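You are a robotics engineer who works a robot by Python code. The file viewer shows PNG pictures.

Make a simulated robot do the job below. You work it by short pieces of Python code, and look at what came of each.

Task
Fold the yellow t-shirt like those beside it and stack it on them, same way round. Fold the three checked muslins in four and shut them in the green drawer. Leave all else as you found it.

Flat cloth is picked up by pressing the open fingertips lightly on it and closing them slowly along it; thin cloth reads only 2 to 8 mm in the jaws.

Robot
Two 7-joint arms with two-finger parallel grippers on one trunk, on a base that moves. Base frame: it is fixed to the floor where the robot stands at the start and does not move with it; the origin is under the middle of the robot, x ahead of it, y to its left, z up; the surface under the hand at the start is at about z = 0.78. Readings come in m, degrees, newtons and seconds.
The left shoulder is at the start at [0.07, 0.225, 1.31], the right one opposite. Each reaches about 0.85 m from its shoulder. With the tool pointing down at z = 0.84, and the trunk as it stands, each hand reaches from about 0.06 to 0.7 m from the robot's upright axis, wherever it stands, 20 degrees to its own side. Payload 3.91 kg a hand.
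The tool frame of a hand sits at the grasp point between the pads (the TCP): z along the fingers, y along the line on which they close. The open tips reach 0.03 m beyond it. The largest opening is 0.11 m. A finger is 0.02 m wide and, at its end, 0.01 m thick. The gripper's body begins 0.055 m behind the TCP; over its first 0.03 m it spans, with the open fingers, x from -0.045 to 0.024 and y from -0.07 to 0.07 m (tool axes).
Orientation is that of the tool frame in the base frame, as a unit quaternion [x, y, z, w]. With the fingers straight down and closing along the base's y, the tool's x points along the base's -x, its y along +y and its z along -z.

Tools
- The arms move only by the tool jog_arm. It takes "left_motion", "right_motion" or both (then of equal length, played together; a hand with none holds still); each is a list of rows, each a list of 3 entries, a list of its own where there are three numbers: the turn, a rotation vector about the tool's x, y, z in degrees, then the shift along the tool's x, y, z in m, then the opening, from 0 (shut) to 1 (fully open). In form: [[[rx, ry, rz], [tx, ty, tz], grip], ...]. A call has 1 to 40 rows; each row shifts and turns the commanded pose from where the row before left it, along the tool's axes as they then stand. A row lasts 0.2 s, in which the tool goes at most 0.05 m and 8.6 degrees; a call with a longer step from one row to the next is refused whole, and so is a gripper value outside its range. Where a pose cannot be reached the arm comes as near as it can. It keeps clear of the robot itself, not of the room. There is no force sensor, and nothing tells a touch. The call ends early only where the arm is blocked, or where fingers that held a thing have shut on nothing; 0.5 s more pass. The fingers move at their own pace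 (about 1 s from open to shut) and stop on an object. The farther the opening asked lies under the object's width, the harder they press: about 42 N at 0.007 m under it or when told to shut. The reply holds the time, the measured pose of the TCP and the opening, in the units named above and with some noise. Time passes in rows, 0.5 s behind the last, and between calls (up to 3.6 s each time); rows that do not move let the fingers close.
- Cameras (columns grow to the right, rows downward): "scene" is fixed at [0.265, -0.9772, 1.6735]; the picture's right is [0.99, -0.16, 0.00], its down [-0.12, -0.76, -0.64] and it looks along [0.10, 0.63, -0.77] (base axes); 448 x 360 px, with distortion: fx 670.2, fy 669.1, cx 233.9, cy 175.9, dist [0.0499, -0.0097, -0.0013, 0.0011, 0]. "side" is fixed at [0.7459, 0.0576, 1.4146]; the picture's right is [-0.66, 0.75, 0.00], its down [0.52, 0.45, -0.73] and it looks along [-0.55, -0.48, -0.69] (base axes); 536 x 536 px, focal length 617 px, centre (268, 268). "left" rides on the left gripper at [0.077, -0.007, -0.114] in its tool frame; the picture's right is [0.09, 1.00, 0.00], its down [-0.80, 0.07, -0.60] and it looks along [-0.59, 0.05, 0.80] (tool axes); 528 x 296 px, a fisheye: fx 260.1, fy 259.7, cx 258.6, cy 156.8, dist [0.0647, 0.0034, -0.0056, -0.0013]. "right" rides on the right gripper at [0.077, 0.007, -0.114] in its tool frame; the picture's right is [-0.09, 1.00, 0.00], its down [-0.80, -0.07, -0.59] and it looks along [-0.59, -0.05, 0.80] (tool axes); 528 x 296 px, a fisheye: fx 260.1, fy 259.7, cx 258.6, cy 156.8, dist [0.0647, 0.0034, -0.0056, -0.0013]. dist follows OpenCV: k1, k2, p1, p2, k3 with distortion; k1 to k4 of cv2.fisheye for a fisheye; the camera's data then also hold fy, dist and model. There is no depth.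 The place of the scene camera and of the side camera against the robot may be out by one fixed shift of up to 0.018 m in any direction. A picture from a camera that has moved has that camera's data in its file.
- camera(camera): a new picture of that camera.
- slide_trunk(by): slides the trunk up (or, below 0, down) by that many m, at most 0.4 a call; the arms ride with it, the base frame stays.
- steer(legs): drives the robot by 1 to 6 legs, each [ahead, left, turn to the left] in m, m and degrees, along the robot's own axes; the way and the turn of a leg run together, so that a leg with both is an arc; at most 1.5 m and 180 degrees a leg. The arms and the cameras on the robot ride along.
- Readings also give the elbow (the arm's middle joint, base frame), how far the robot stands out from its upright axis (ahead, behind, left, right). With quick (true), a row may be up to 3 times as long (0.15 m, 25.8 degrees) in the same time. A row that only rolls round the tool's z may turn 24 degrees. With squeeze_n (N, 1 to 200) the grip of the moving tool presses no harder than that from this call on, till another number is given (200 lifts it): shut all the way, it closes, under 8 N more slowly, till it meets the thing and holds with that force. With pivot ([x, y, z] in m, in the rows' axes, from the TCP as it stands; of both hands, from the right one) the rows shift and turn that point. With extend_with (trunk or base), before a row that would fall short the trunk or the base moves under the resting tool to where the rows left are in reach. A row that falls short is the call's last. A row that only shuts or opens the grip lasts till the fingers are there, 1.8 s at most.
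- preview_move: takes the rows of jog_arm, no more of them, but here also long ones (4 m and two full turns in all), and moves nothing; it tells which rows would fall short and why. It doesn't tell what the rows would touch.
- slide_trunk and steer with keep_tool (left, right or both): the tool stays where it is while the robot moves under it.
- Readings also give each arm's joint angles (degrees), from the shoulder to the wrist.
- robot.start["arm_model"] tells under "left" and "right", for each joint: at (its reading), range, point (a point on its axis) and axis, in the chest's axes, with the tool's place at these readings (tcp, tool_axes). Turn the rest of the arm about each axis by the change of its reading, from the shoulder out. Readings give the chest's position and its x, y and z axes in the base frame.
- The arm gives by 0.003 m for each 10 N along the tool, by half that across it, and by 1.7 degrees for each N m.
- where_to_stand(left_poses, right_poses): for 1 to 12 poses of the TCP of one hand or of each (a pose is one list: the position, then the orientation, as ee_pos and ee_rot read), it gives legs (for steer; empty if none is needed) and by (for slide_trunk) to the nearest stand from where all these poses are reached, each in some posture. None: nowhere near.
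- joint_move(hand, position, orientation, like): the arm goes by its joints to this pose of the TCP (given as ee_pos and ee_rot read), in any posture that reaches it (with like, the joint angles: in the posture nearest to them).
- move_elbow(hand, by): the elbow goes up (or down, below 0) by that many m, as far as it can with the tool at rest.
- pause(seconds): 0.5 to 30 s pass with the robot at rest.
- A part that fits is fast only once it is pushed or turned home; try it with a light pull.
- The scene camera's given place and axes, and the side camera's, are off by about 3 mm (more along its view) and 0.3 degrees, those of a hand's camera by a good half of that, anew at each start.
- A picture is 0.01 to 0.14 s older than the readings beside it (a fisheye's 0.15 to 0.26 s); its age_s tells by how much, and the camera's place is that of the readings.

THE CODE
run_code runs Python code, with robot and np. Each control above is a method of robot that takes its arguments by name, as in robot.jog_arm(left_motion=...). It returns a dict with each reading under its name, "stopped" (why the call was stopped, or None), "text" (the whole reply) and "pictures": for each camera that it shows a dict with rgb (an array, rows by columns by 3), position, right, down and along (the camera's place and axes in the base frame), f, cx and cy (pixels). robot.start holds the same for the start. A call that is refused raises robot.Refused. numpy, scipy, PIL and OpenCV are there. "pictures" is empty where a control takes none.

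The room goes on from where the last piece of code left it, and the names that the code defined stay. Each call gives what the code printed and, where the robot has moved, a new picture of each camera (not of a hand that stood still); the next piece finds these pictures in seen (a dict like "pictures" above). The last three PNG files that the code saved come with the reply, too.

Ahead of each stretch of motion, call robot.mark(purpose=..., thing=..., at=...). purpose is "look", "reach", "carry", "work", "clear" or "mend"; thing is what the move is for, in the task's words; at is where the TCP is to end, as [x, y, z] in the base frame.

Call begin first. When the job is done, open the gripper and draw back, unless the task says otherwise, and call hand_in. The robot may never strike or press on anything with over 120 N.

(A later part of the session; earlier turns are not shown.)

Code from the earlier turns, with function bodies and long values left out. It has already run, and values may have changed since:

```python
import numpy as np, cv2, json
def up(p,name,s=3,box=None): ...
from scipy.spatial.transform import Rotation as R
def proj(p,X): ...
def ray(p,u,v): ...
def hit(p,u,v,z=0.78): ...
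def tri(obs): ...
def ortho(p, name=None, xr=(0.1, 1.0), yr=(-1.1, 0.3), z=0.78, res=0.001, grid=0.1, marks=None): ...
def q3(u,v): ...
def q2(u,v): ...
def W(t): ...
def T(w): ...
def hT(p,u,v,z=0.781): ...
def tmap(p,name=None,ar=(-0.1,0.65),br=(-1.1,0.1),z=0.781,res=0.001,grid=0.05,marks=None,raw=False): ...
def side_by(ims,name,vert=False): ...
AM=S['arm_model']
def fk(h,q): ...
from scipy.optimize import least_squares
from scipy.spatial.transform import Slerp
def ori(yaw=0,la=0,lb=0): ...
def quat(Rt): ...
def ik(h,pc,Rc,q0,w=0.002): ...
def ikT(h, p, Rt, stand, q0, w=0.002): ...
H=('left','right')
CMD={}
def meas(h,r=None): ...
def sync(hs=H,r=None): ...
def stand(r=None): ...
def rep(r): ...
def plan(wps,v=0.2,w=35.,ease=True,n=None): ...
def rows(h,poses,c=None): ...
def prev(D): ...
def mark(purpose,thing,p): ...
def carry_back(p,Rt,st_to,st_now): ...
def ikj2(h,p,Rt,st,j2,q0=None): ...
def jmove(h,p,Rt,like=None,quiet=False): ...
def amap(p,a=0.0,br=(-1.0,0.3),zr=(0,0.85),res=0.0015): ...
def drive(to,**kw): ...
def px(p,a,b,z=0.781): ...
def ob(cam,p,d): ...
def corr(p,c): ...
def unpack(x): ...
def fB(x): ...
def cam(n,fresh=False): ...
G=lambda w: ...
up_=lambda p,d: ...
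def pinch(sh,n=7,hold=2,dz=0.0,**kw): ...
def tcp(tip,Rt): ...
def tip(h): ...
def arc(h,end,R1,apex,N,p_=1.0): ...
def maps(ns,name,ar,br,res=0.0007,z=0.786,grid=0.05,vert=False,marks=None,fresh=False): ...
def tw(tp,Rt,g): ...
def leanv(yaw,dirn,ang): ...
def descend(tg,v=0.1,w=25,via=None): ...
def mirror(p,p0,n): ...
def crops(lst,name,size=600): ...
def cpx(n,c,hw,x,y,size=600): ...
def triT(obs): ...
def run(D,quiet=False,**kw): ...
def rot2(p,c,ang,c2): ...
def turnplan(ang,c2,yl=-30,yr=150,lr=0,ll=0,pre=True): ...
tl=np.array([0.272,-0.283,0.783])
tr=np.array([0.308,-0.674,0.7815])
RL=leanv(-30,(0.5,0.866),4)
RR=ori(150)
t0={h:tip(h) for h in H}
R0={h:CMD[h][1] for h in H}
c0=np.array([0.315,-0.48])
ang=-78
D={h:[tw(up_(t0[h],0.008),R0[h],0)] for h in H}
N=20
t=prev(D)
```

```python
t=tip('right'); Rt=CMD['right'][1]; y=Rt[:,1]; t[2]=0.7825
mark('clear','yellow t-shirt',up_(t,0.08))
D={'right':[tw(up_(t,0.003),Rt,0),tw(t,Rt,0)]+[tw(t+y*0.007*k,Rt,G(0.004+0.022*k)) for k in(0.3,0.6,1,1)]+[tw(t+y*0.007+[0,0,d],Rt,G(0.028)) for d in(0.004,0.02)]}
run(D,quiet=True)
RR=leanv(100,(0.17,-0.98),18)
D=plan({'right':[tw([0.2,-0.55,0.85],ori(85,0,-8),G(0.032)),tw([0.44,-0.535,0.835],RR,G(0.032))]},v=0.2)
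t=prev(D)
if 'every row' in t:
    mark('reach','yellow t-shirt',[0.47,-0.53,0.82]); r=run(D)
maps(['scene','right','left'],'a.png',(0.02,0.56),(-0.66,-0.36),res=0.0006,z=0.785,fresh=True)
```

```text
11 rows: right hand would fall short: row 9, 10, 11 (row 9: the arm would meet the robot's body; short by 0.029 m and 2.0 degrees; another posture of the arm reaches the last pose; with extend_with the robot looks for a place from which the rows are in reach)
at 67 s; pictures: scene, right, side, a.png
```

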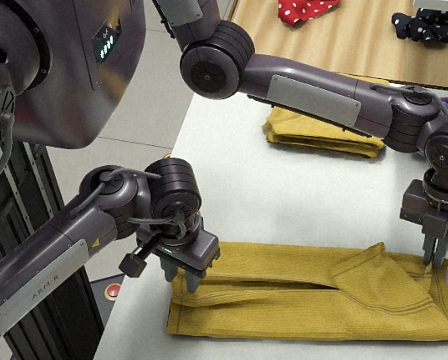

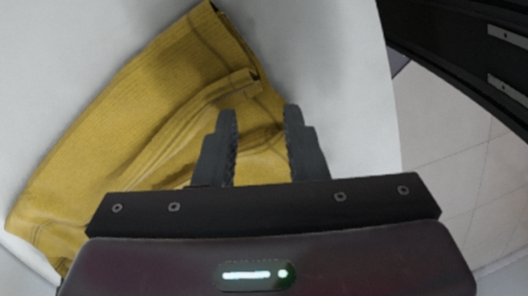

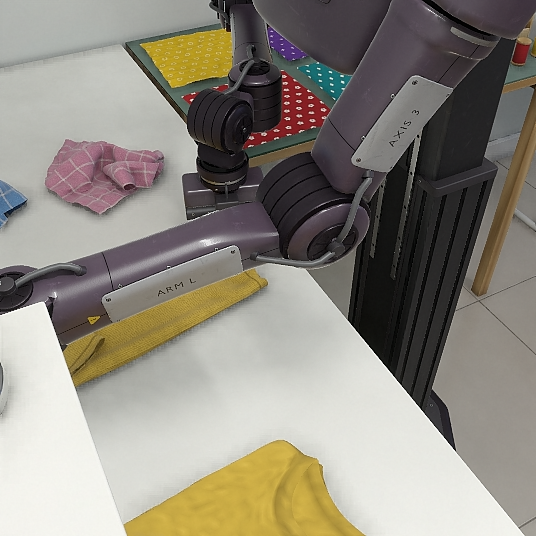

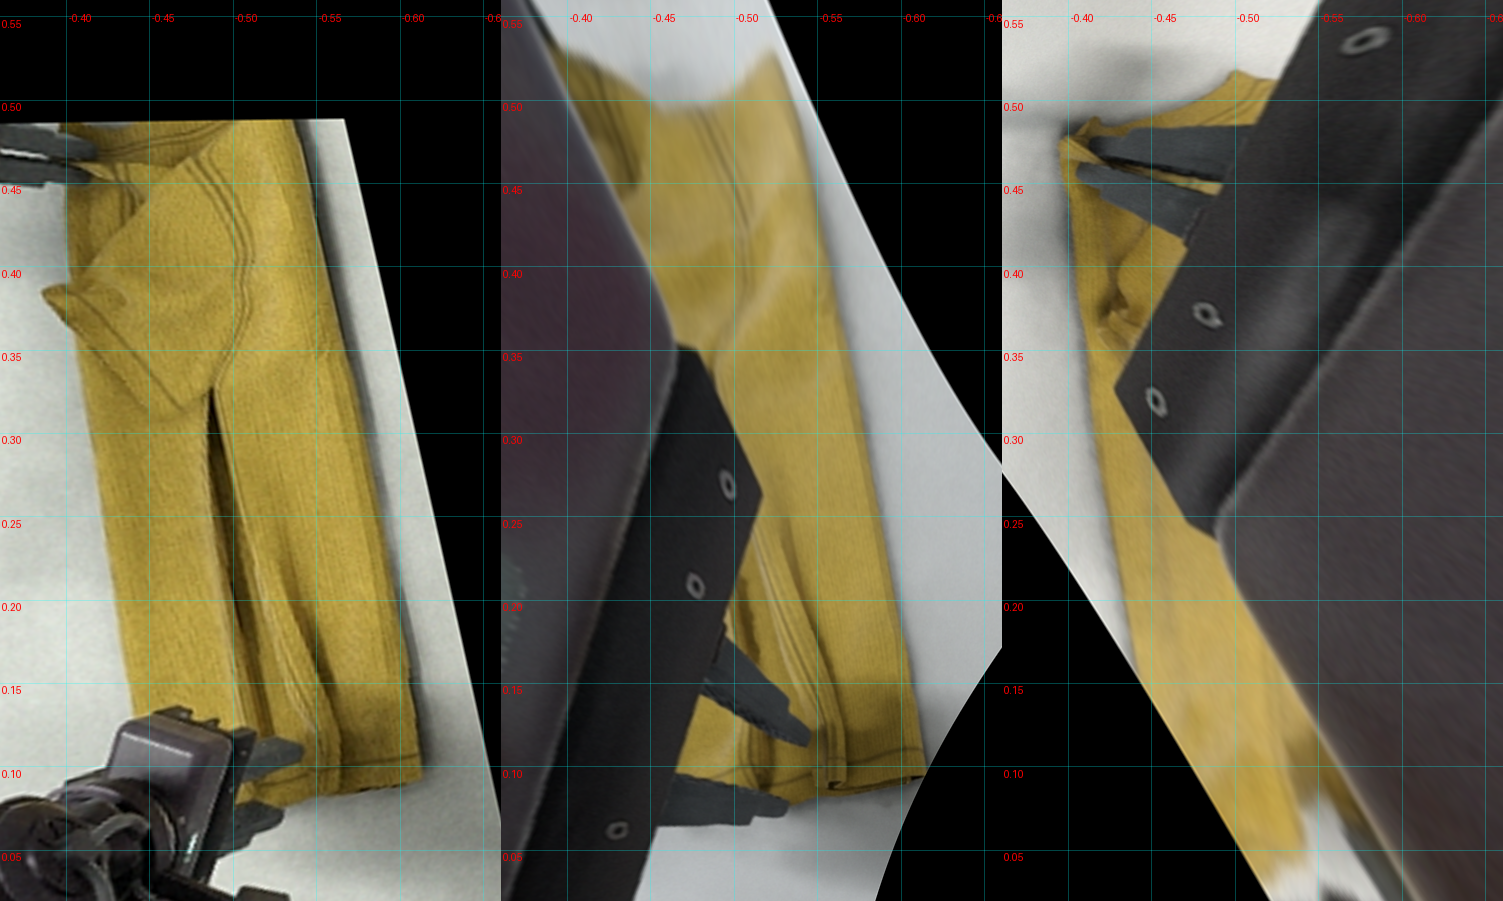

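```python
sync(['right'])
def ok(D):
    N=len(next(iter(D.values()))); st=int(np.ceil(N/40)); idx=list(range(st-1,N,st)); idx[-1]=N-1
    t=robot.preview_move(**{h+'_motion':rows(h,[D[h][i] for i in idx]) for h in D})['text']
    return 'every row' in t, t[:230]
print(np.round(CMD['left'][1],2))
for b in(-0.60,-0.56,-0.52):
  for ln in(18,30,40):
    RR=leanv(110,(0.34,-0.94),ln)
    D=plan({'right':[tw([0.2,-0.58,0.85],ori(85,0,-10),G(0.032)),tw([0.44,b-0.02,0.835],RR,G(0.032)),tw([0.485,b,0.785],RR,G(0.032))]},v=0.2)
    print(b,ln,len(D['right']),ok(D))
```

```text
[[ 0.32  0.94  0.07]
 [ 0.93 -0.3  -0.22]
 [-0.19  0.14 -0.97]]
-0.6 18 13 (True, 'every row is in reach')
-0.6 30 13 (True, 'every row is in reach')
-0.6 40 13 (False, 'right hand would fall short: row 13 (row 13: the arm is stretched; short by 0.009 m and 0.0 degrees; the last pose is in reach with the trunk moved by -0.15 m; with extend_with the robot looks for a place from which the rows are i')
-0.56 18 13 (False, "right hand would fall short: row 10, 11, 12, 13 (row 10: the arm would meet the robot's body; short by 0.034 m and 4.0 degrees; another posture of the arm reaches the last pose; with extend_with the robot looks for a place from wh")
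-0.56 30 13 (False, "right hand would fall short: row 9, 11, 12, 13 (row 9: the arm would meet the robot's body; short by 0.019 m and 2.0 degrees; another posture of the arm reaches the last pose; with extend_with the robot looks for a place from whic")
-0.56 40 13 (False, "right hand would fall short: row 9, 10, 11, 12, 13 (row 9: the arm would meet the robot's body; short by 0.039 m and 6.0 degrees; the last pose is in reach with the trunk moved by -0.15 m; with extend_with the robot looks for a pl")
-0.52 18 13 (False, "right hand would fall short: row 9, 10, 11, 12, 13 (row 9: the arm would meet the robot's body; short by 0.02 m and 2.0 degrees; another posture of the arm reaches the last pose; with extend_with the robot looks for a place from w")
-0.52 30 13 (False, "right hand would fall short: row 9, 10, 11, 12, 13 (row 9: the arm would meet the robot's body; short by 0.039 m and 5.0 degrees; another posture of the arm reaches the last pose; with extend_with the robot looks for a place from ")
-0.52 40 13 (False, "right hand would fall short: row 8, 9, 10, 11, 12, 13 (row 8: the arm would meet the robot's body; short by 0.008 m and 1.0 degrees; the last pose is in reach with the trunk moved by -0.15 m; with extend_with the robot looks for a")
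at 67 s; pictures: scene, side
```

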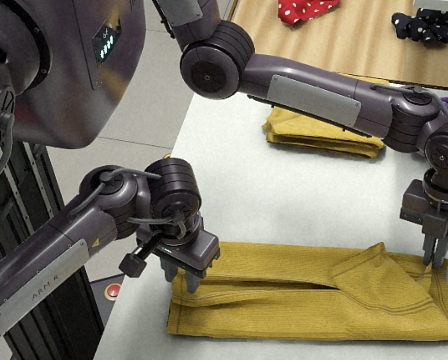

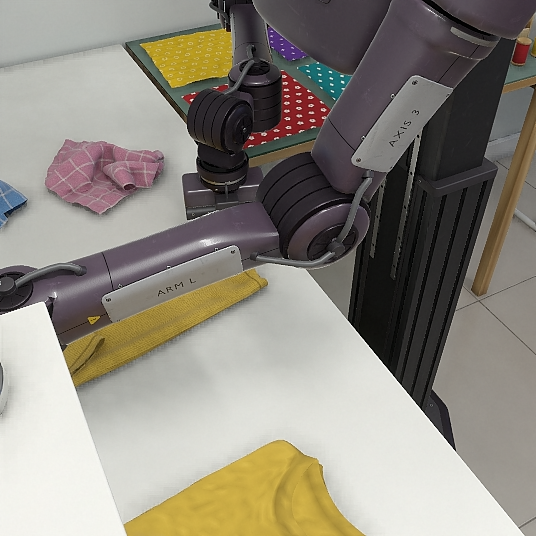

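```python
pL,RLc,_=CMD['left']; tL=tip('left')
def trial(b,ln,lb_extra=0,db=0,yaw=110,a=0.485):
    RR=leanv(yaw,(np.cos(np.radians(yaw-180)),np.sin(np.radians(yaw-180))),ln)
    RLn=R.from_rotvec([-np.radians(lb_extra),0,0]).as_matrix()@RLc
    D=plan({'right':[tw([0.2,-0.62,0.85],ori(85,0,-10),G(0.032)),tw([a-0.03,-0.62,0.835],RR,G(0.032)),tw([a,b,0.785],RR,G(0.032))],
            'left':[tw(tL+[0,db,0],RLn,0)]*3},v=0.1)
    o=ok(D); print(b,ln,lb_extra,db,yaw,len(D['right']),o[0],o[1][:150])
trial(-0.52,18,0,0.15); trial(-0.52,18); trial(-0.52,30); trial(-0.52,30,15); trial(-0.52,18,15);trial(-0.52,25,yaw=90); trial(-0.55,18); trial(-0.55,30)
```

```text
-0.52 18 0 0.15 110 31 False right hand would fall short: row 27, 28, 29, 30, 31 (row 27: the arm would meet the robot's body; short by 0.016 m and 0.0 degrees; another posture of
-0.52 18 0 0 110 30 False right hand would fall short: row 26, 27, 28, 29, 30 (row 26: the arm would meet the robot's body; short by 0.013 m and 0.0 degrees; another posture of
-0.52 30 0 0 110 31 True every row is in reach
-0.52 30 15 0 110 31 True every row is in reach
-0.52 18 15 0 110 30 False right hand would fall short: row 26, 27, 28, 29, 30 (row 26: the arm would meet the robot's body; short by 0.013 m and 0.0 degrees; another posture of
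-0.52 25 0 0 90 30 False right hand would fall short: row 20, 23, 24, 25, 26, 27, 28, 29, 30 (row 20: the arm would meet the robot's body; short by 0.016 m and 1.0 degrees; an
-0.55 18 0 0 110 29 False right hand would fall short: row 26 (row 26: the arm would meet the robot's body; short by 0.012 m and 0.0 degrees; another posture of the arm reaches
-0.55 30 0 0 110 29 True every row is in reach
at 67 s; pictures: scene, side
```

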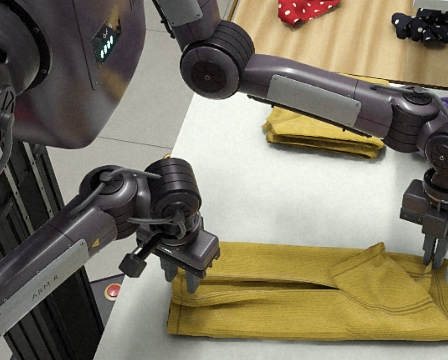

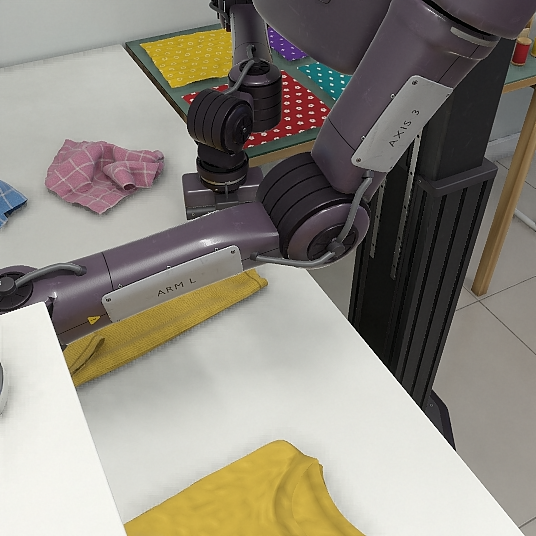

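```python
RR=leanv(110,(0.34,-0.94),28)
D=plan({'right':[tw([0.2,-0.60,0.85],ori(85,0,-10),G(0.032)),tw([0.44,-0.58,0.835],RR,G(0.032)),tw([0.482,-0.506,0.812],RR,G(0.032))]},v=0.17)
o=ok(D); print(o)
if o[0]:
    mark('reach','yellow t-shirt',D['right'][-1][0]); r=run(D)
    maps(['right','left'],'a.png',(0.38,0.56),(-0.60,-0.36),res=0.0003,z=0.785,grid=0.02,fresh=True,marks=[(0.503,-0.505),(0.467,-0.518)])
```

```text
(False, "right hand would fall short: row 11, 13, 14, 15, 16 (row 11: the arm would meet the robot's body; short by 0.021 m and 3.0 degrees; another posture of the arm reaches the last pose; with extend_with the robot looks for a place fro")
at 67 s; pictures: scene, side
```

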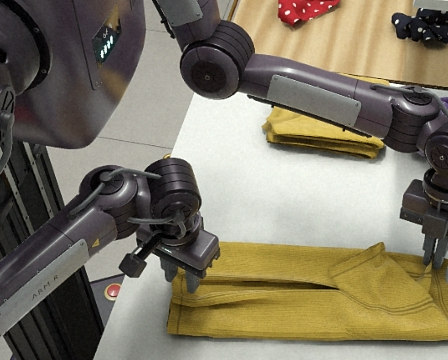

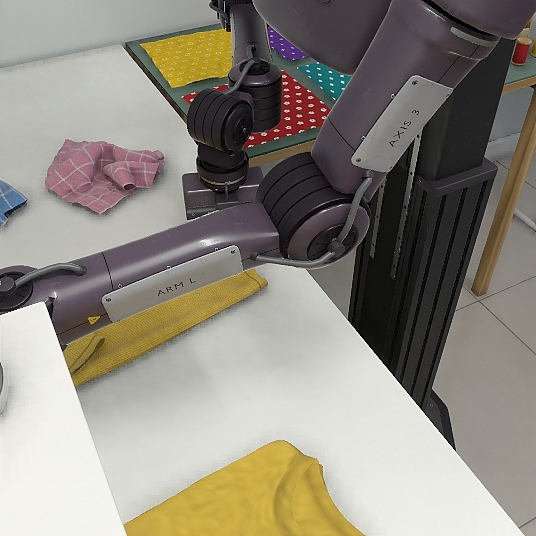

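```python
def aik(h,p,Rt,st,psi):
    """posture with the elbow swivelled psi degrees outward from straight below; returns q or None (numerical)"""
    Rb=R.from_euler('z',st[2],degrees=True).as_matrix(); c=np.array([st[0],st[1],st[3]])
    pc=Rb.T@(np.array(p)-c); Rc=Rb.T@Rt; lo,hi=np.array(AM[h]['range']).T; sg=1 if h=='left' else -1
    def sw(pts):
        s=pts[1]; w=pts[4]; u=(w-s)/np.linalg.norm(w-s); d=np.array([0,0,-1.]); d-=u*(u@d); d/=np.linalg.norm(d); o=np.cross(u,d)*sg
        e=pts[3]-s; return np.degrees(np.arctan2(e@o,e@d))
    best=None
    for j5,j6 in((0,-70),(-60,-40),(50,-100)):
      for j7 in(-90,90):
        def f(q):
            pp,Rm,pts,_=fk(h,q); return np.r_[(pp-pc)*10,R.from_matrix(Rm@Rc.T).as_rotvec()*2,np.radians(sw(pts)-psi)]
        s=least_squares(f,[20,max(psi*0.6,0),-psi*0.7,80,j5,j6,j7],bounds=(lo+1.9,hi-1.9),x_scale=30,max_nfev=40)
        if s.cost<1e-5: return s.x.round(0),(fk(h,s.x)[2]@Rb.T+c)[3].round(2)
    return None
st=stand()
for nm,h,p,Rt in[('Lnow','left',CMD['left'][0],CMD['left'][1]),('Rnow','right',CMD['right'][0],CMD['right'][1]),('Rgrasp','right',tcp([0.482,-0.506,0.786],leanv(110,(0.34,-0.94),12)),leanv(110,(0.34,-0.94),12))]:
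    print(nm)
    for psi in(0,15,30,45,60,75,90): print('  ',psi,aik(h,p,Rt,st,psi))
```

```text
Lnow
   0 (array([ 28.,  -3.,  -6.,  57., -49., -74., -53.]), array([ 0.13, -0.27,  1.05]))
   15 (array([ 34.,   3., -18.,  52., -62., -63., -33.]), array([ 0.15, -0.24,  1.07]))
   30 (array([ 40.,   8., -32.,  50., -66., -51., -21.]), array([ 0.17, -0.22,  1.09]))
   45 (array([ 46.,  12., -47.,  50., -67., -38., -11.]), array([ 0.19, -0.2 ,  1.11]))
   60 (array([ 52.,  15., -63.,  50., -65., -26.,  -2.]), array([ 0.21, -0.19,  1.14]))
   75 (array([ 59.,  17., -79.,  52., -62., -14.,   8.]), array([ 0.22, -0.18,  1.16]))
   90 (array([ 66.,  17., -95.,  55., -56.,  -4.,  17.]), array([ 0.24, -0.18,  1.19]))
Rnow
   0 (array([-21.,  27., -50., 122.,   9., -89., -26.]), array([-0.12, -0.82,  1.05]))
   15 None
   30 None
   45 None
   60 None
   75 (array([  53.,   25., -107.,  117.,  -76.,  -44.,  109.]), array([ 0.19, -0.81,  1.14]))
   90 (array([  67.,   19., -120.,  118.,  -66.,  -37.,  115.]), array([ 0.23, -0.78,  1.19]))
Rgrasp
   0 (array([ 44.,  -8.,  -8.,  30., -42., -72., -59.]), array([ 0.19, -0.66,  1.11]))
   15 (array([ 53.,  -6., -21.,  16., -53., -58., -45.]), array([ 0.22, -0.66,  1.15]))
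   30 (array([ 59.,  -7., -28.,   8., -56., -50., -41.]), array([ 0.23, -0.65,  1.17]))
   45 (array([ 59.,  -7., -28.,   8., -56., -50., -41.]), array([ 0.23, -0.65,  1.17]))
   60 (array([ 59.,  -7., -28.,   8., -56., -50., -41.]), array([ 0.23, -0.65,  1.17]))
   75 None
   90 None
at 67 s; pictures: none, as the robot has not moved
```

```python
for ln in(12,20,28):
  for yaw in (100,112):
    RR=leanv(yaw,(np.cos(np.radians(yaw-180)),np.sin(np.radians(yaw-180))),ln)
    D=plan({'right':[tw([0.22,-0.58,0.85],ori(85,-22,0),G(0.032)),tw([0.42,-0.56,0.84],ori(yaw,-15,-ln*0.7),G(0.032)),tw([0.482,-0.506,0.812],RR,G(0.032)),tw([0.482,-0.506,0.785],RR,G(0.032))]},v=0.17)
    o=ok(D); print(ln,yaw,len(D['right']),o[0],o[1][:140])
```

```text
12 100 16 True every row is in reach
12 112 16 True every row is in reach
20 100 16 True every row is in reach
20 112 16 True every row is in reach
28 100 16 True every row is in reach
28 112 17 True every row is in reach
at 67 s; pictures: scene, side
```

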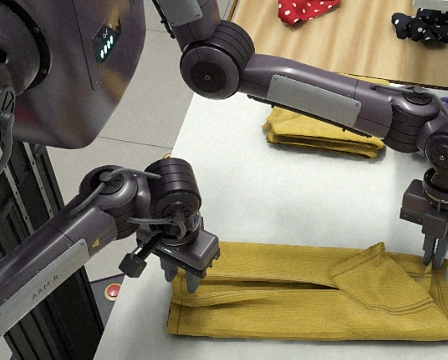

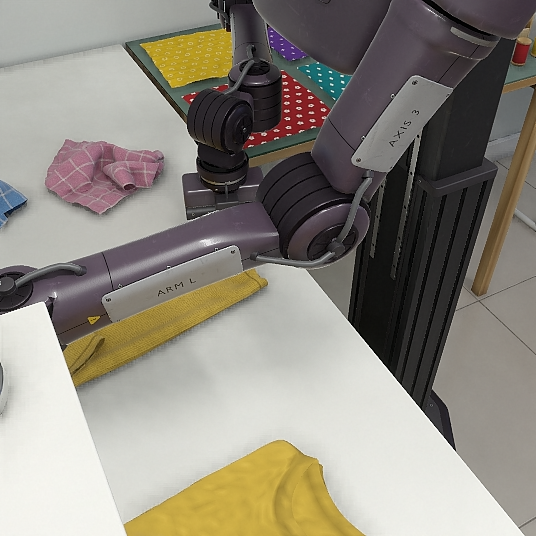

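```python
yaw=108; ln=15
RR=leanv(yaw,(np.cos(np.radians(yaw-180)),np.sin(np.radians(yaw-180))),ln)
D=plan({'right':[tw([0.22,-0.58,0.85],ori(85,-22,0),G(0.032)),tw([0.42,-0.56,0.84],ori(yaw,-15,-ln*0.7),G(0.032)),tw([0.482,-0.508,0.815],RR,G(0.032))]},v=0.17)
o=ok(D); print(o)
if o[0]:
    mark('reach','yellow t-shirt',D['right'][-1][0]); r=run(D)
    maps(['right','left'],'a.png',(0.38,0.56),(-0.60,-0.36),res=0.0003,z=0.785,grid=0.02,fresh=True,marks=[(0.503,-0.505),(0.467,-0.518)])
```

```text
(True, 'every row is in reach')
left T [ 0.4623 -0.407   0.8202] err mm [ 0.2 -1.3  0. ] rot 0.2 w 0.0043 q [21, -9, -1, 65, -26, -80, -78] elb [ 0.1  -0.3   1.04]
right T [ 0.4847 -0.5149  0.8448] err mm [0.3 0.5 0.8] rot 0.3 w 0.0316 q [42, -8, -2, 37, -54, -78, -49] elb [ 0.18 -0.66  1.1 ]
t 72.3 stand [np.float64(-0.0979), np.float64(-0.4749), np.float64(-0.4), 1.3102]
at 72 s; pictures: scene, right, side, a.png
```

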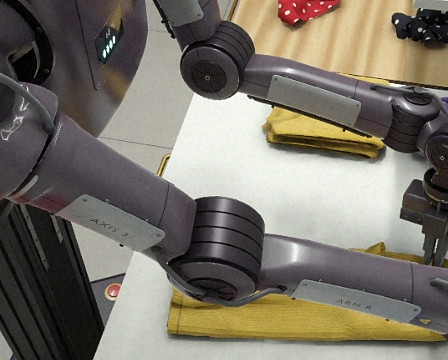

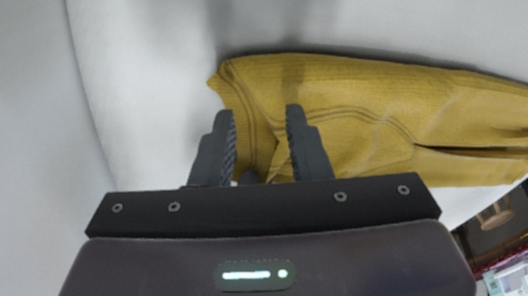

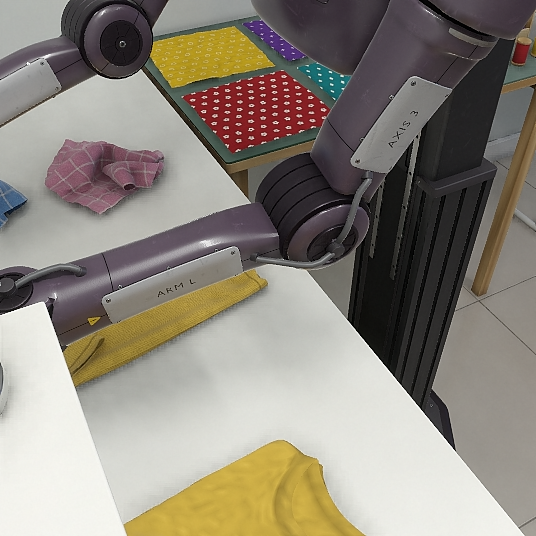

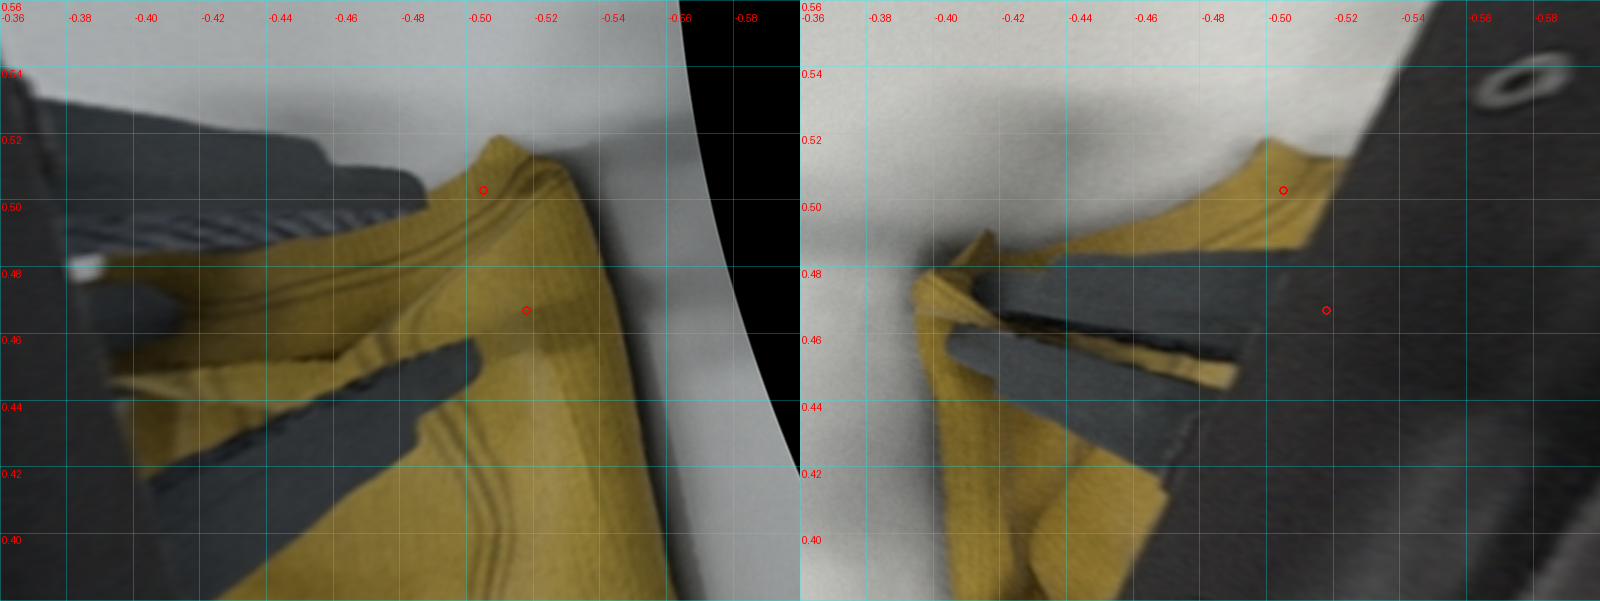

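```python
RR2=R.from_rotvec(np.radians(4)*np.array([-0.31,0.95,0])).as_matrix()@RR
tr=np.array([0.486,-0.508,0.785])
mark('reach','yellow t-shirt',tcp(tr,RR2))
run(descend({'right':(tr,RR2,G(0.032))},v=0.08))
mark('work','yellow t-shirt',tcp(tr,RR2))
r=pinch({'right':(-0.0125,-0.004)},n=6)
el=mirror(tip('left'),[0.285,-0.497],[0.987,0.16]); er=mirror(tip('right'),[0.285,-0.497],[0.987,0.16]); print(tip('left'),tip('right'),el,er)
def arc2(h,end,Rm,R1,apex,N):
    s0=tip(h); end=np.array(end,float); R0=CMD[h][1]; g=CMD[h][2]; sl=Slerp([0,0.4,1],R.from_matrix([R0,Rm,R1])); out=[]
    for i in range(1,N+1):
        u=i/N; u=0.5*u+0.5*(1-np.cos(np.pi*u))/2; th=np.pi*u; k=(1-np.cos(th))/2; k=0.6*k+0.4*u
        p=s0+(end-s0)*k; p[2]+=apex*np.sin(th); Rt=sl(u).as_matrix(); out.append((tcp(p,Rt),Rt,g))
    return out
for la in(-20,-10,0):
    D={'left':arc2('left',[*el,0.812],ori(-85,-20,8),ori(-72,la,8),0.125,24),'right':arc2('right',[*er,0.812],ori(100,-20,-10),ori(88,la,-10),0.12,24)}
    print(la,ok(D))
```

```text
left T [ 0.462  -0.4071  0.8205] err mm [-0.2 -1.5  0.3] rot 0.2 w 0.0043 q [22, -9, -1, 65, -26, -80, -78] elb [ 0.1  -0.3   1.04]
right T [ 0.4922 -0.5133  0.8154] err mm [1.9 1.4 1.5] rot 0.3 w 0.0315 q [52, -9, -4, 16, -38, -71, -63] elb [ 0.21 -0.66  1.14]
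t 73.7 stand [np.float64(-0.0979), np.float64(-0.4749), np.float64(-0.4), 1.3103]
left T [ 0.4622 -0.407   0.8203] err mm [ 0.1 -1.4  0.1] rot 0.2 w 0.0043 q [21, -9, -1, 65, -26, -80, -78] elb [ 0.1  -0.3   1.04]
right T [ 0.4791 -0.5167  0.8156] err mm [1.3 2.1 1.7] rot 0.4 w 0.0042 q [46, -8, -3, 26, -45, -74, -57] elb [ 0.2  -0.66  1.12]
t 75.3 stand [np.float64(-0.0979), np.float64(-0.4749), np.float64(-0.4), 1.31]
[ 0.4643037  -0.41225478  0.791     ] [ 0.4735 -0.512   0.785 ] [ 0.08810666 -0.4732391 ] [ 0.11089212 -0.57078142]
-20 (False, "left hand would fall short: row 18, 19, 20, 21, 22, 23, 24 (row 18: the arm would meet the robot's body; short by 0.02 m and 1.0 degrees; another posture of the arm reaches the last pose; with extend_with the robot looks for a pla")
-10 (True, 'every row is in reach')
0 (True, 'every row is in reach')
at 76 s; pictures: scene, right, side
```

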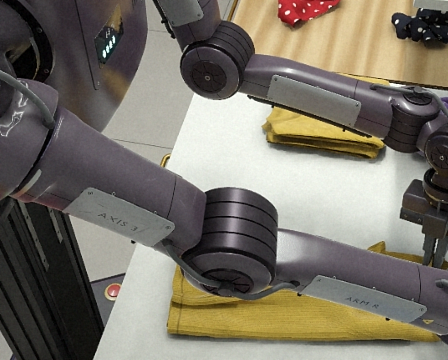

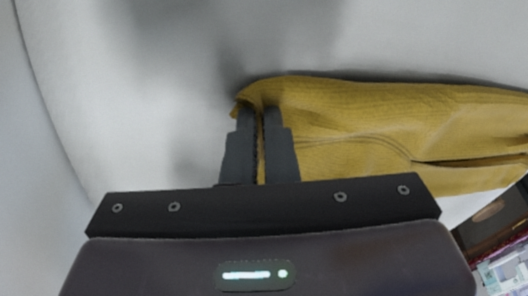

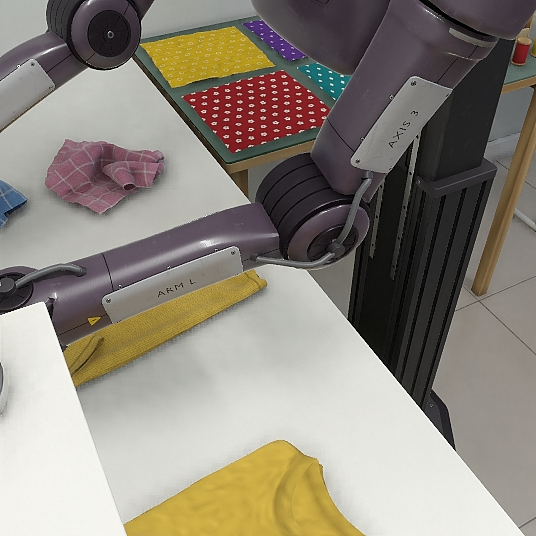

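```python
D={'left':arc2('left',[*el,0.808],ori(-85,-20,8),ori(-72,-10,8),0.125,24),'right':arc2('right',[*er,0.808],ori(100,-20,-10),ori(88,-10,-10),0.12,24)}
o=ok(D); print(o)
if o[0]:
    mark('work','yellow t-shirt',D['left'][-1][0]); r=run(D)
    maps(['scene','side'],'a.png',(0.0,0.4),(-0.68,-0.36),res=0.0005,z=0.795,fresh=True)
```

```text
(True, 'every row is in reach')
left T [ 0.0832 -0.4694  0.8371] err mm [ 0.3 -0.3 -0.2] rot 0.2 w 0.0043 q [66, 9, -125, 120, -61, -52, 124] elb [ 0.24 -0.22  1.18]
right T [ 0.1056 -0.5752  0.8385] err mm [-0.1  0.7  1.4] rot 0.3 w 0.0041 q [43, 52, -105, 129, -34, -57, 46] elb [ 0.1  -0.93  1.16]
t 84.8 stand [np.float64(-0.0979), np.float64(-0.4749), np.float64(-0.4), 1.3105]
at 85 s; pictures: scene, right, left, side, a.png
```

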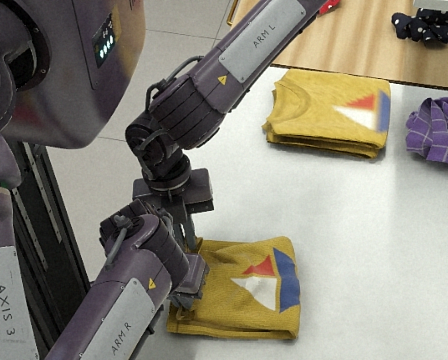

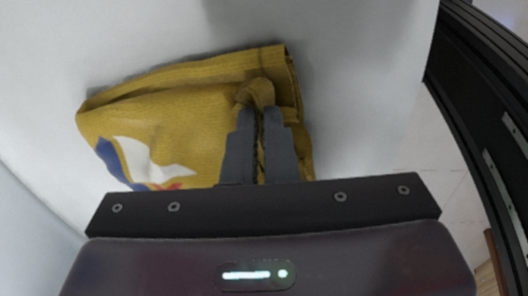

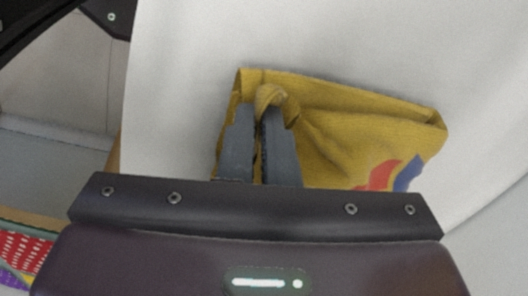

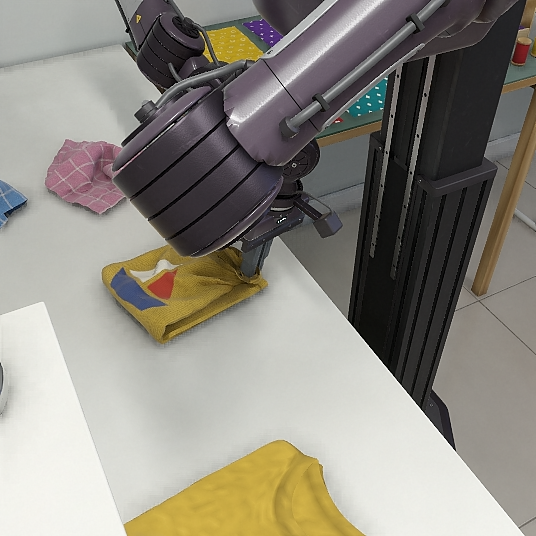

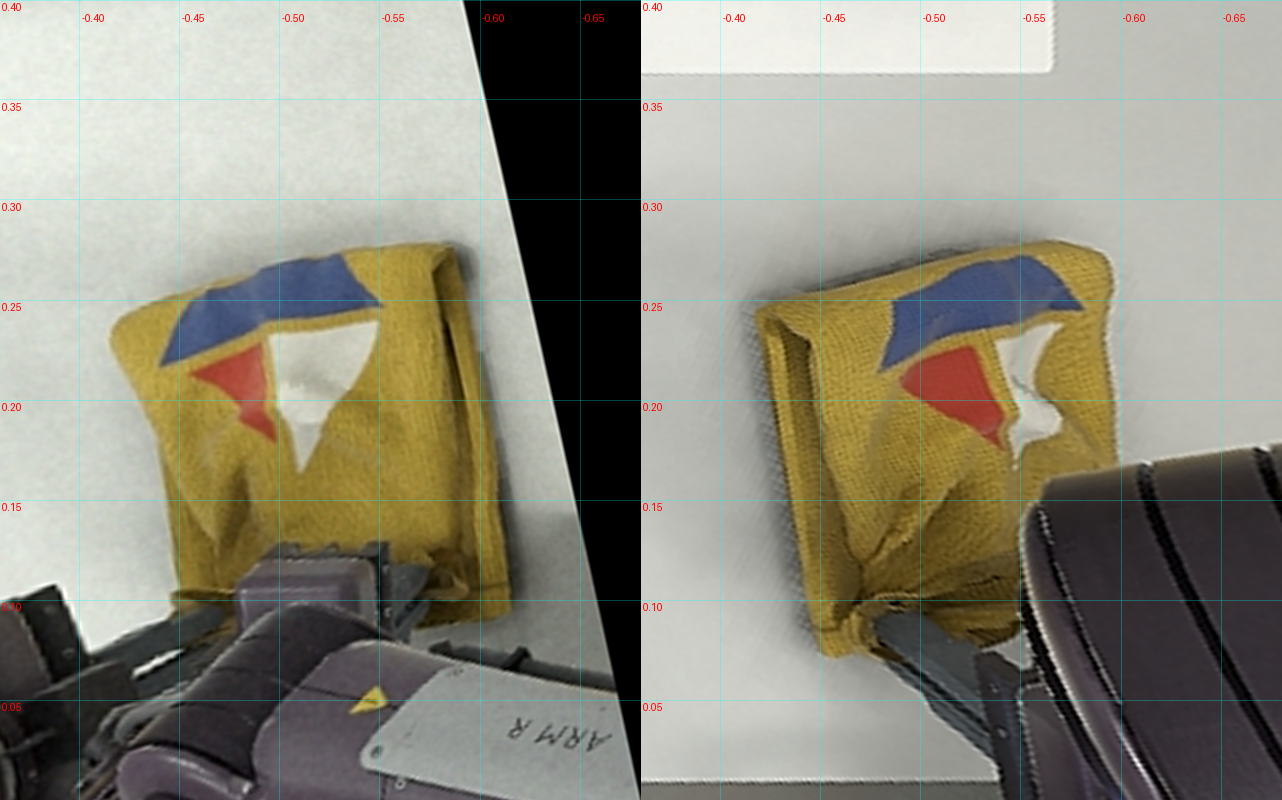

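```python
tl,tr=tip('left'),tip('right'); u=np.array([-0.987,-0.16,0])
def rel(d,la):
    return plan({'left':[tw(tl+[0,0,-0.004],ori(-72,-10,8),G(0.014)),tw(tl+u*0.012+[0,0,-0.007],ori(-74,-6,8),G(0.022)),tw(tl+u*d+[0,0,-0.010],ori(-78,la,8),G(0.022)),tw(tl+u*d+[0,0,0.04],ori(-78,la,8),G(0.03))],
        'right':[tw(tr+[0,0,-0.004],ori(88,-10,-10),G(0.014)),tw(tr+u*0.012+[0,0,-0.007],ori(90,-6,-10),G(0.022)),tw(tr+u*d+[0,0,-0.010],ori(95,la,-10),G(0.022)),tw(tr+u*d+[0,0,0.04],ori(95,la,-10),G(0.03))]},v=0.06,w=20)
for d,la in((0.05,0),(0.05,5),(0.04,8),(0.03,8)):
    D=rel(d,la); o=ok(D); print(d,la,o)
    if o[0]: break
if o[0]:
    for h in D: D[h]=[(CMD[h][0],CMD[h][1],G(0.014))]+[(p,Rt,max(g,G(0.014))) for p,Rt,g in D[h]]
    mark('clear','yellow t-shirt',D['left'][-1][0]); r=run(D)
    maps(['scene','side'],'a.png',(0.0,0.4),(-0.68,-0.36),res=0.0005,z=0.80,fresh=True)
```

```text
0.05 0 (False, "left hand would fall short: row 10 (row 10: the arm would meet the robot's body; short by 0.007 m and 0.0 degrees; another posture of the arm reaches the last pose; with extend_with the robot looks for a place from which the rows ")
0.05 5 (True, 'every row is in reach')
left T [ 0.0411 -0.4766  0.8776] err mm [-0.2  0.5  0. ] rot 0.3 w 0.0294 q [70, 9, -119, 126, -63, -34, 122] elb [ 0.25 -0.22  1.2 ]
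right T [ 0.0641 -0.5839  0.8776] err mm [-0.1  0.   0.2] rot 0.2 w 0.029 q [48, 50, -99, 135, -66, -41, 67] elb [ 0.12 -0.92  1.17]
t 88.1 stand [np.float64(-0.0979), np.float64(-0.4749), np.float64(-0.4), 1.3101]
at 88 s; pictures: scene, right, left, side, a.png
```

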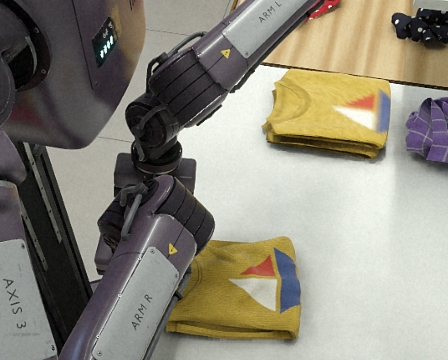

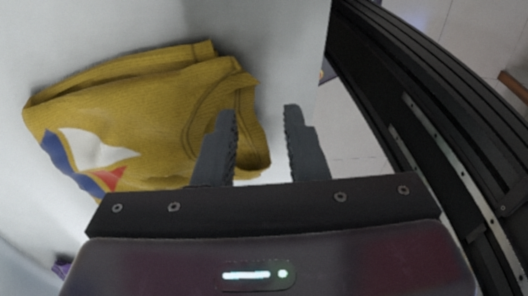

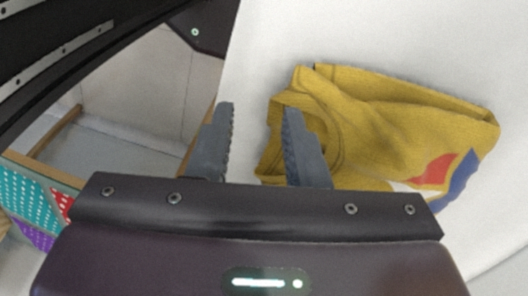

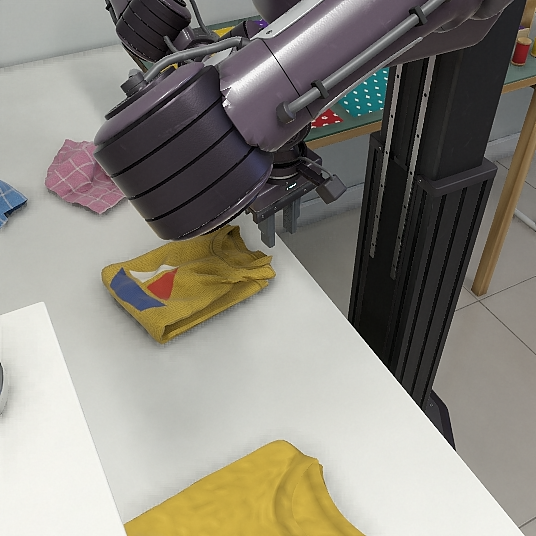

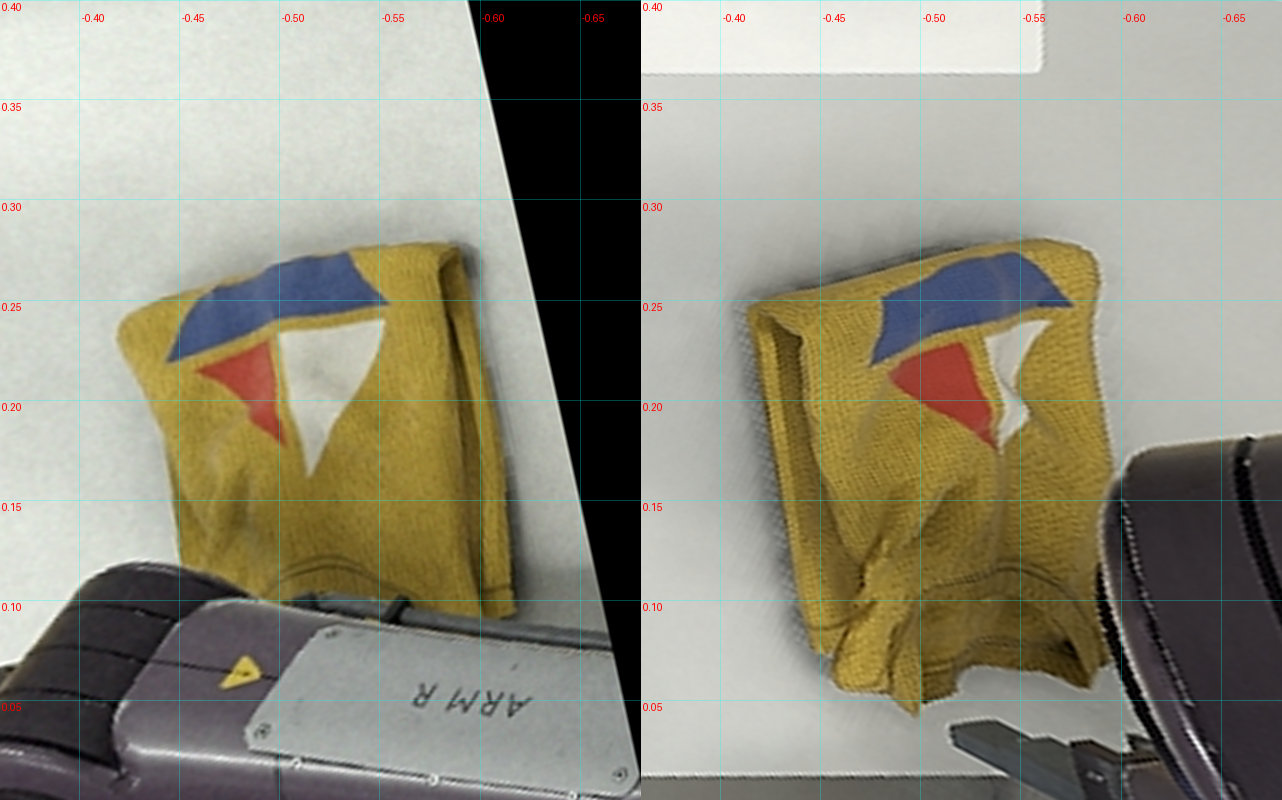

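```python
n=np.array([0.98,0.19,0]); n/=np.linalg.norm(n); m=np.array([-n[1],n[0],0])
def oriv(yaw,v): return ori(yaw,v[0],v[1])
RLf=oriv(-79,8.5*n+8*m); RRf=oriv(101,8.5*n-8*m)
eL=np.array([0.2525,-0.449,0]); eR=np.array([0.274,-0.557,0])
gL=eL-0.024*n+[0,0,0.7878]; gR=eR-0.024*n+[0,0,0.7878]
D=plan({'left':[tw(up_(gL,0.055),RLf,G(0.056))],'right':[tw(up_(gR,0.055),RRf,G(0.056))]},v=0.15)
D2=plan({'left':[tw(up_(gL,0.055),RLf,G(0.056)),tw(gL,RLf)if False else tw(gL,RLf,0.5)],'right':[tw(up_(gR,0.055),RRf,G(0.056)),tw(gR,RRf,0.5)]},v=0.15)
o=ok(D2); print(o)
if o[0]:
    mark('reach','yellow t-shirt',tcp(gL,RLf)); r=run(D)
    maps(['left','right'],'a.png',(0.02,0.32),(-0.64,-0.38),res=0.0004,z=0.795,grid=0.02,fresh=True,marks=[eL,eR])
```

```text
(True, 'every row is in reach')
left T [ 0.2324 -0.4487  0.8722] err mm [-0.1 -0.1  0. ] rot 0.2 w 0.0545 q [80, 24, -115, 107, -56, -8, 90] elb [ 0.25 -0.15  1.25]
right T [ 0.2556 -0.5634  0.8734] err mm [0.  1.4 1.2] rot 0.2 w 0.0545 q [68, 34, -97, 102, -72, -11, 55] elb [ 0.21 -0.85  1.21]
t 90.5 stand [np.float64(-0.0979), np.float64(-0.4749), np.float64(-0.4), 1.3098]
at 91 s; pictures: scene, right, left, side, a.png
```

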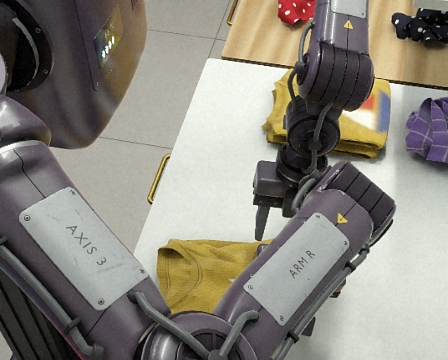

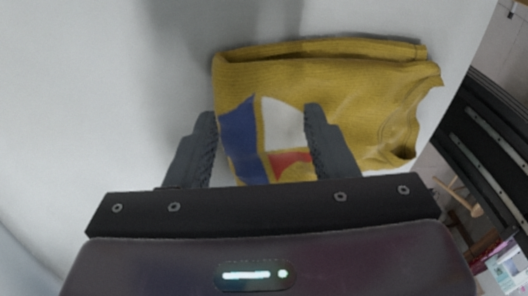

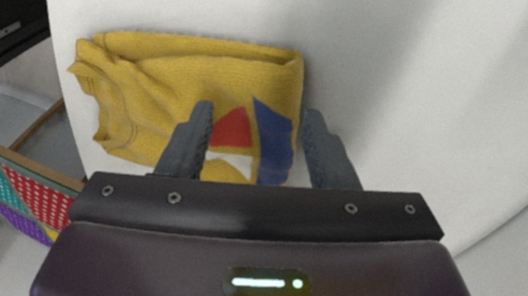

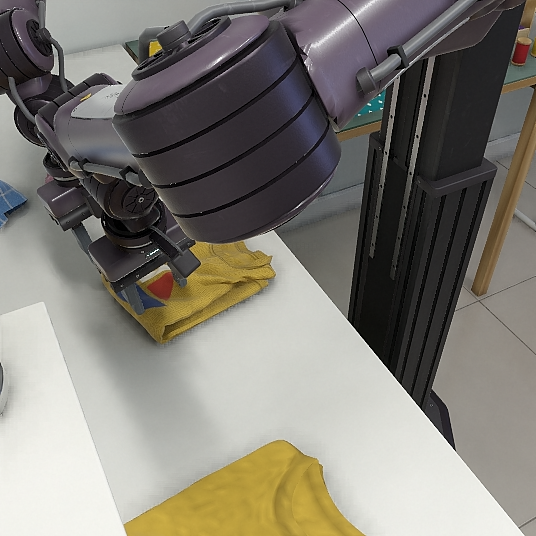

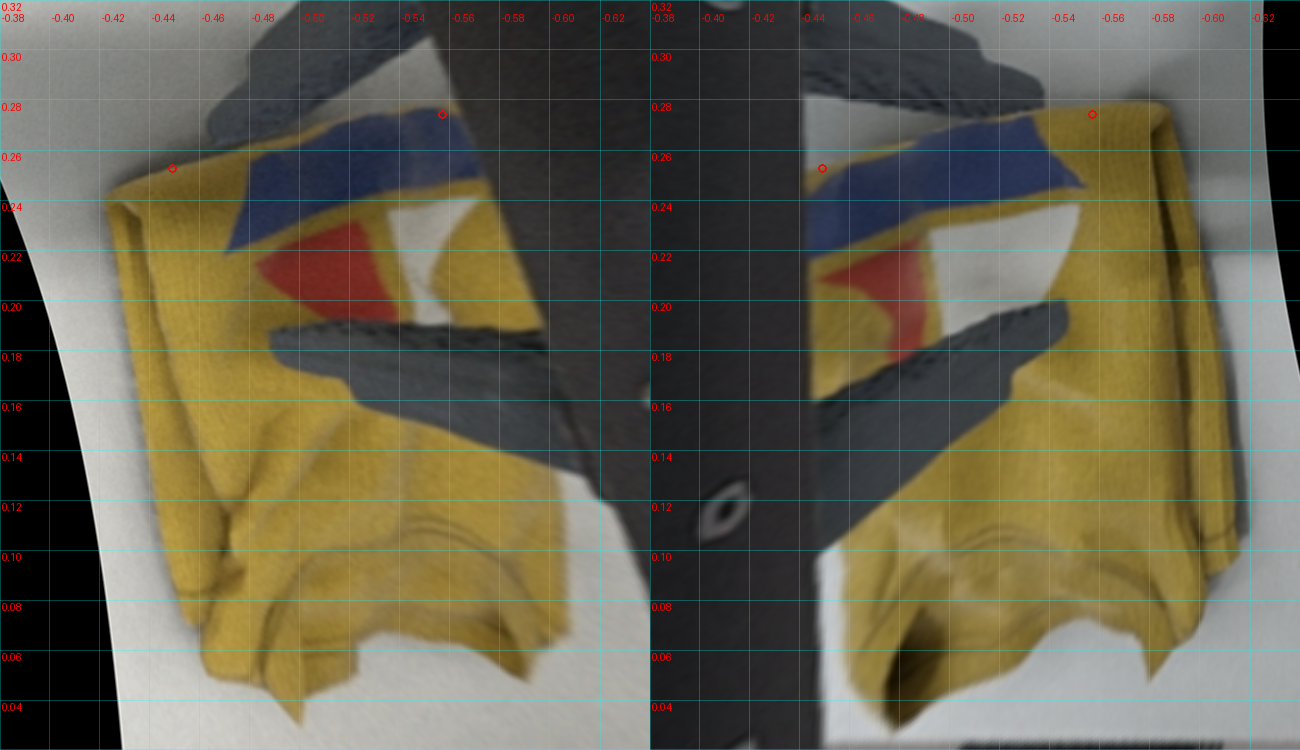

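```python
gR=gR+0.004*n; gL=gL+0.001*n
mark('reach','yellow t-shirt',tcp(gL,RLf))
r=run(descend({'left':(gL,RLf,G(0.056)),'right':(gR,RRf,G(0.056))},v=0.07))
```

```text
left T [ 0.2337 -0.4484  0.8177] err mm [0.3 0.  0.5] rot 0.2 w 0.0545 q [74, 22, -118, 99, -51, -10, 84] elb [ 0.24 -0.16  1.22]
right T [ 0.2591 -0.563   0.8172] err mm [-0.4  1.   0. ] rot 0.2 w 0.0545 q [63, 31, -100, 93, -66, -13, 48] elb [ 0.2  -0.84  1.18]
t 92.4 stand [np.float64(-0.0979), np.float64(-0.4749), np.float64(-0.4), 1.3099]
at 92 s; pictures: scene, right, left, side
```

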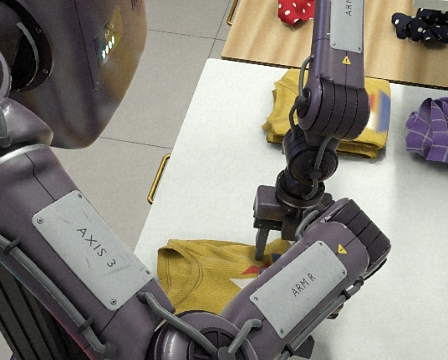

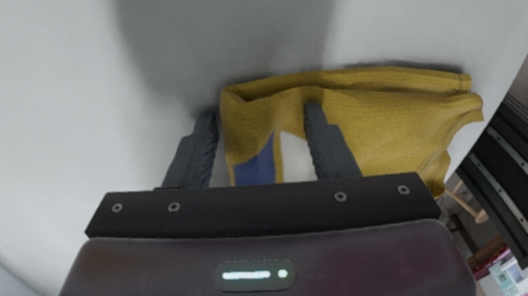

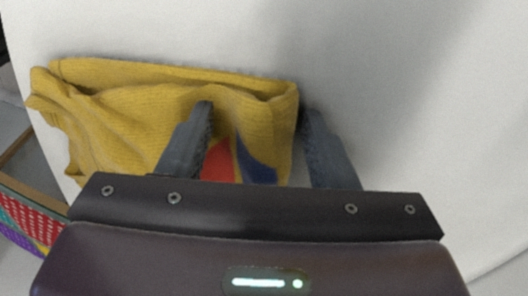

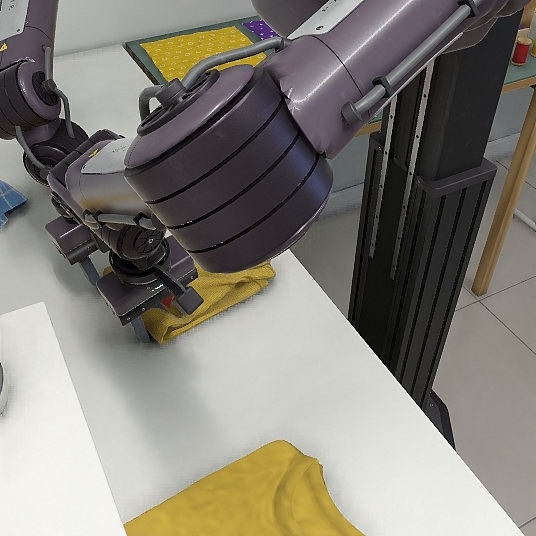

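```python
mark('work','yellow t-shirt',tcp(gL-0.022*n,RLf))
r=pinch({'left':-0.022*n,'right':-0.022*n},n=9,dz=-0.001)
```

```text
left T [ 0.2132 -0.4534  0.8186] err mm [ 1.3 -0.8  2.4] rot 0.7 w 0.0099 q [74, 21, -119, 102, -50, -13, 87] elb [ 0.24 -0.16  1.22]
right T [ 0.2385 -0.5647  0.8185] err mm [0.6 3.5 2.3] rot 0.2 w 0.0085 q [62, 33, -100, 98, -66, -15, 50] elb [ 0.2  -0.85  1.18]
t 95.2 stand [np.float64(-0.0979), np.float64(-0.4749), np.float64(-0.4), 1.3092]
at 95 s; pictures: scene, right, left, side
```

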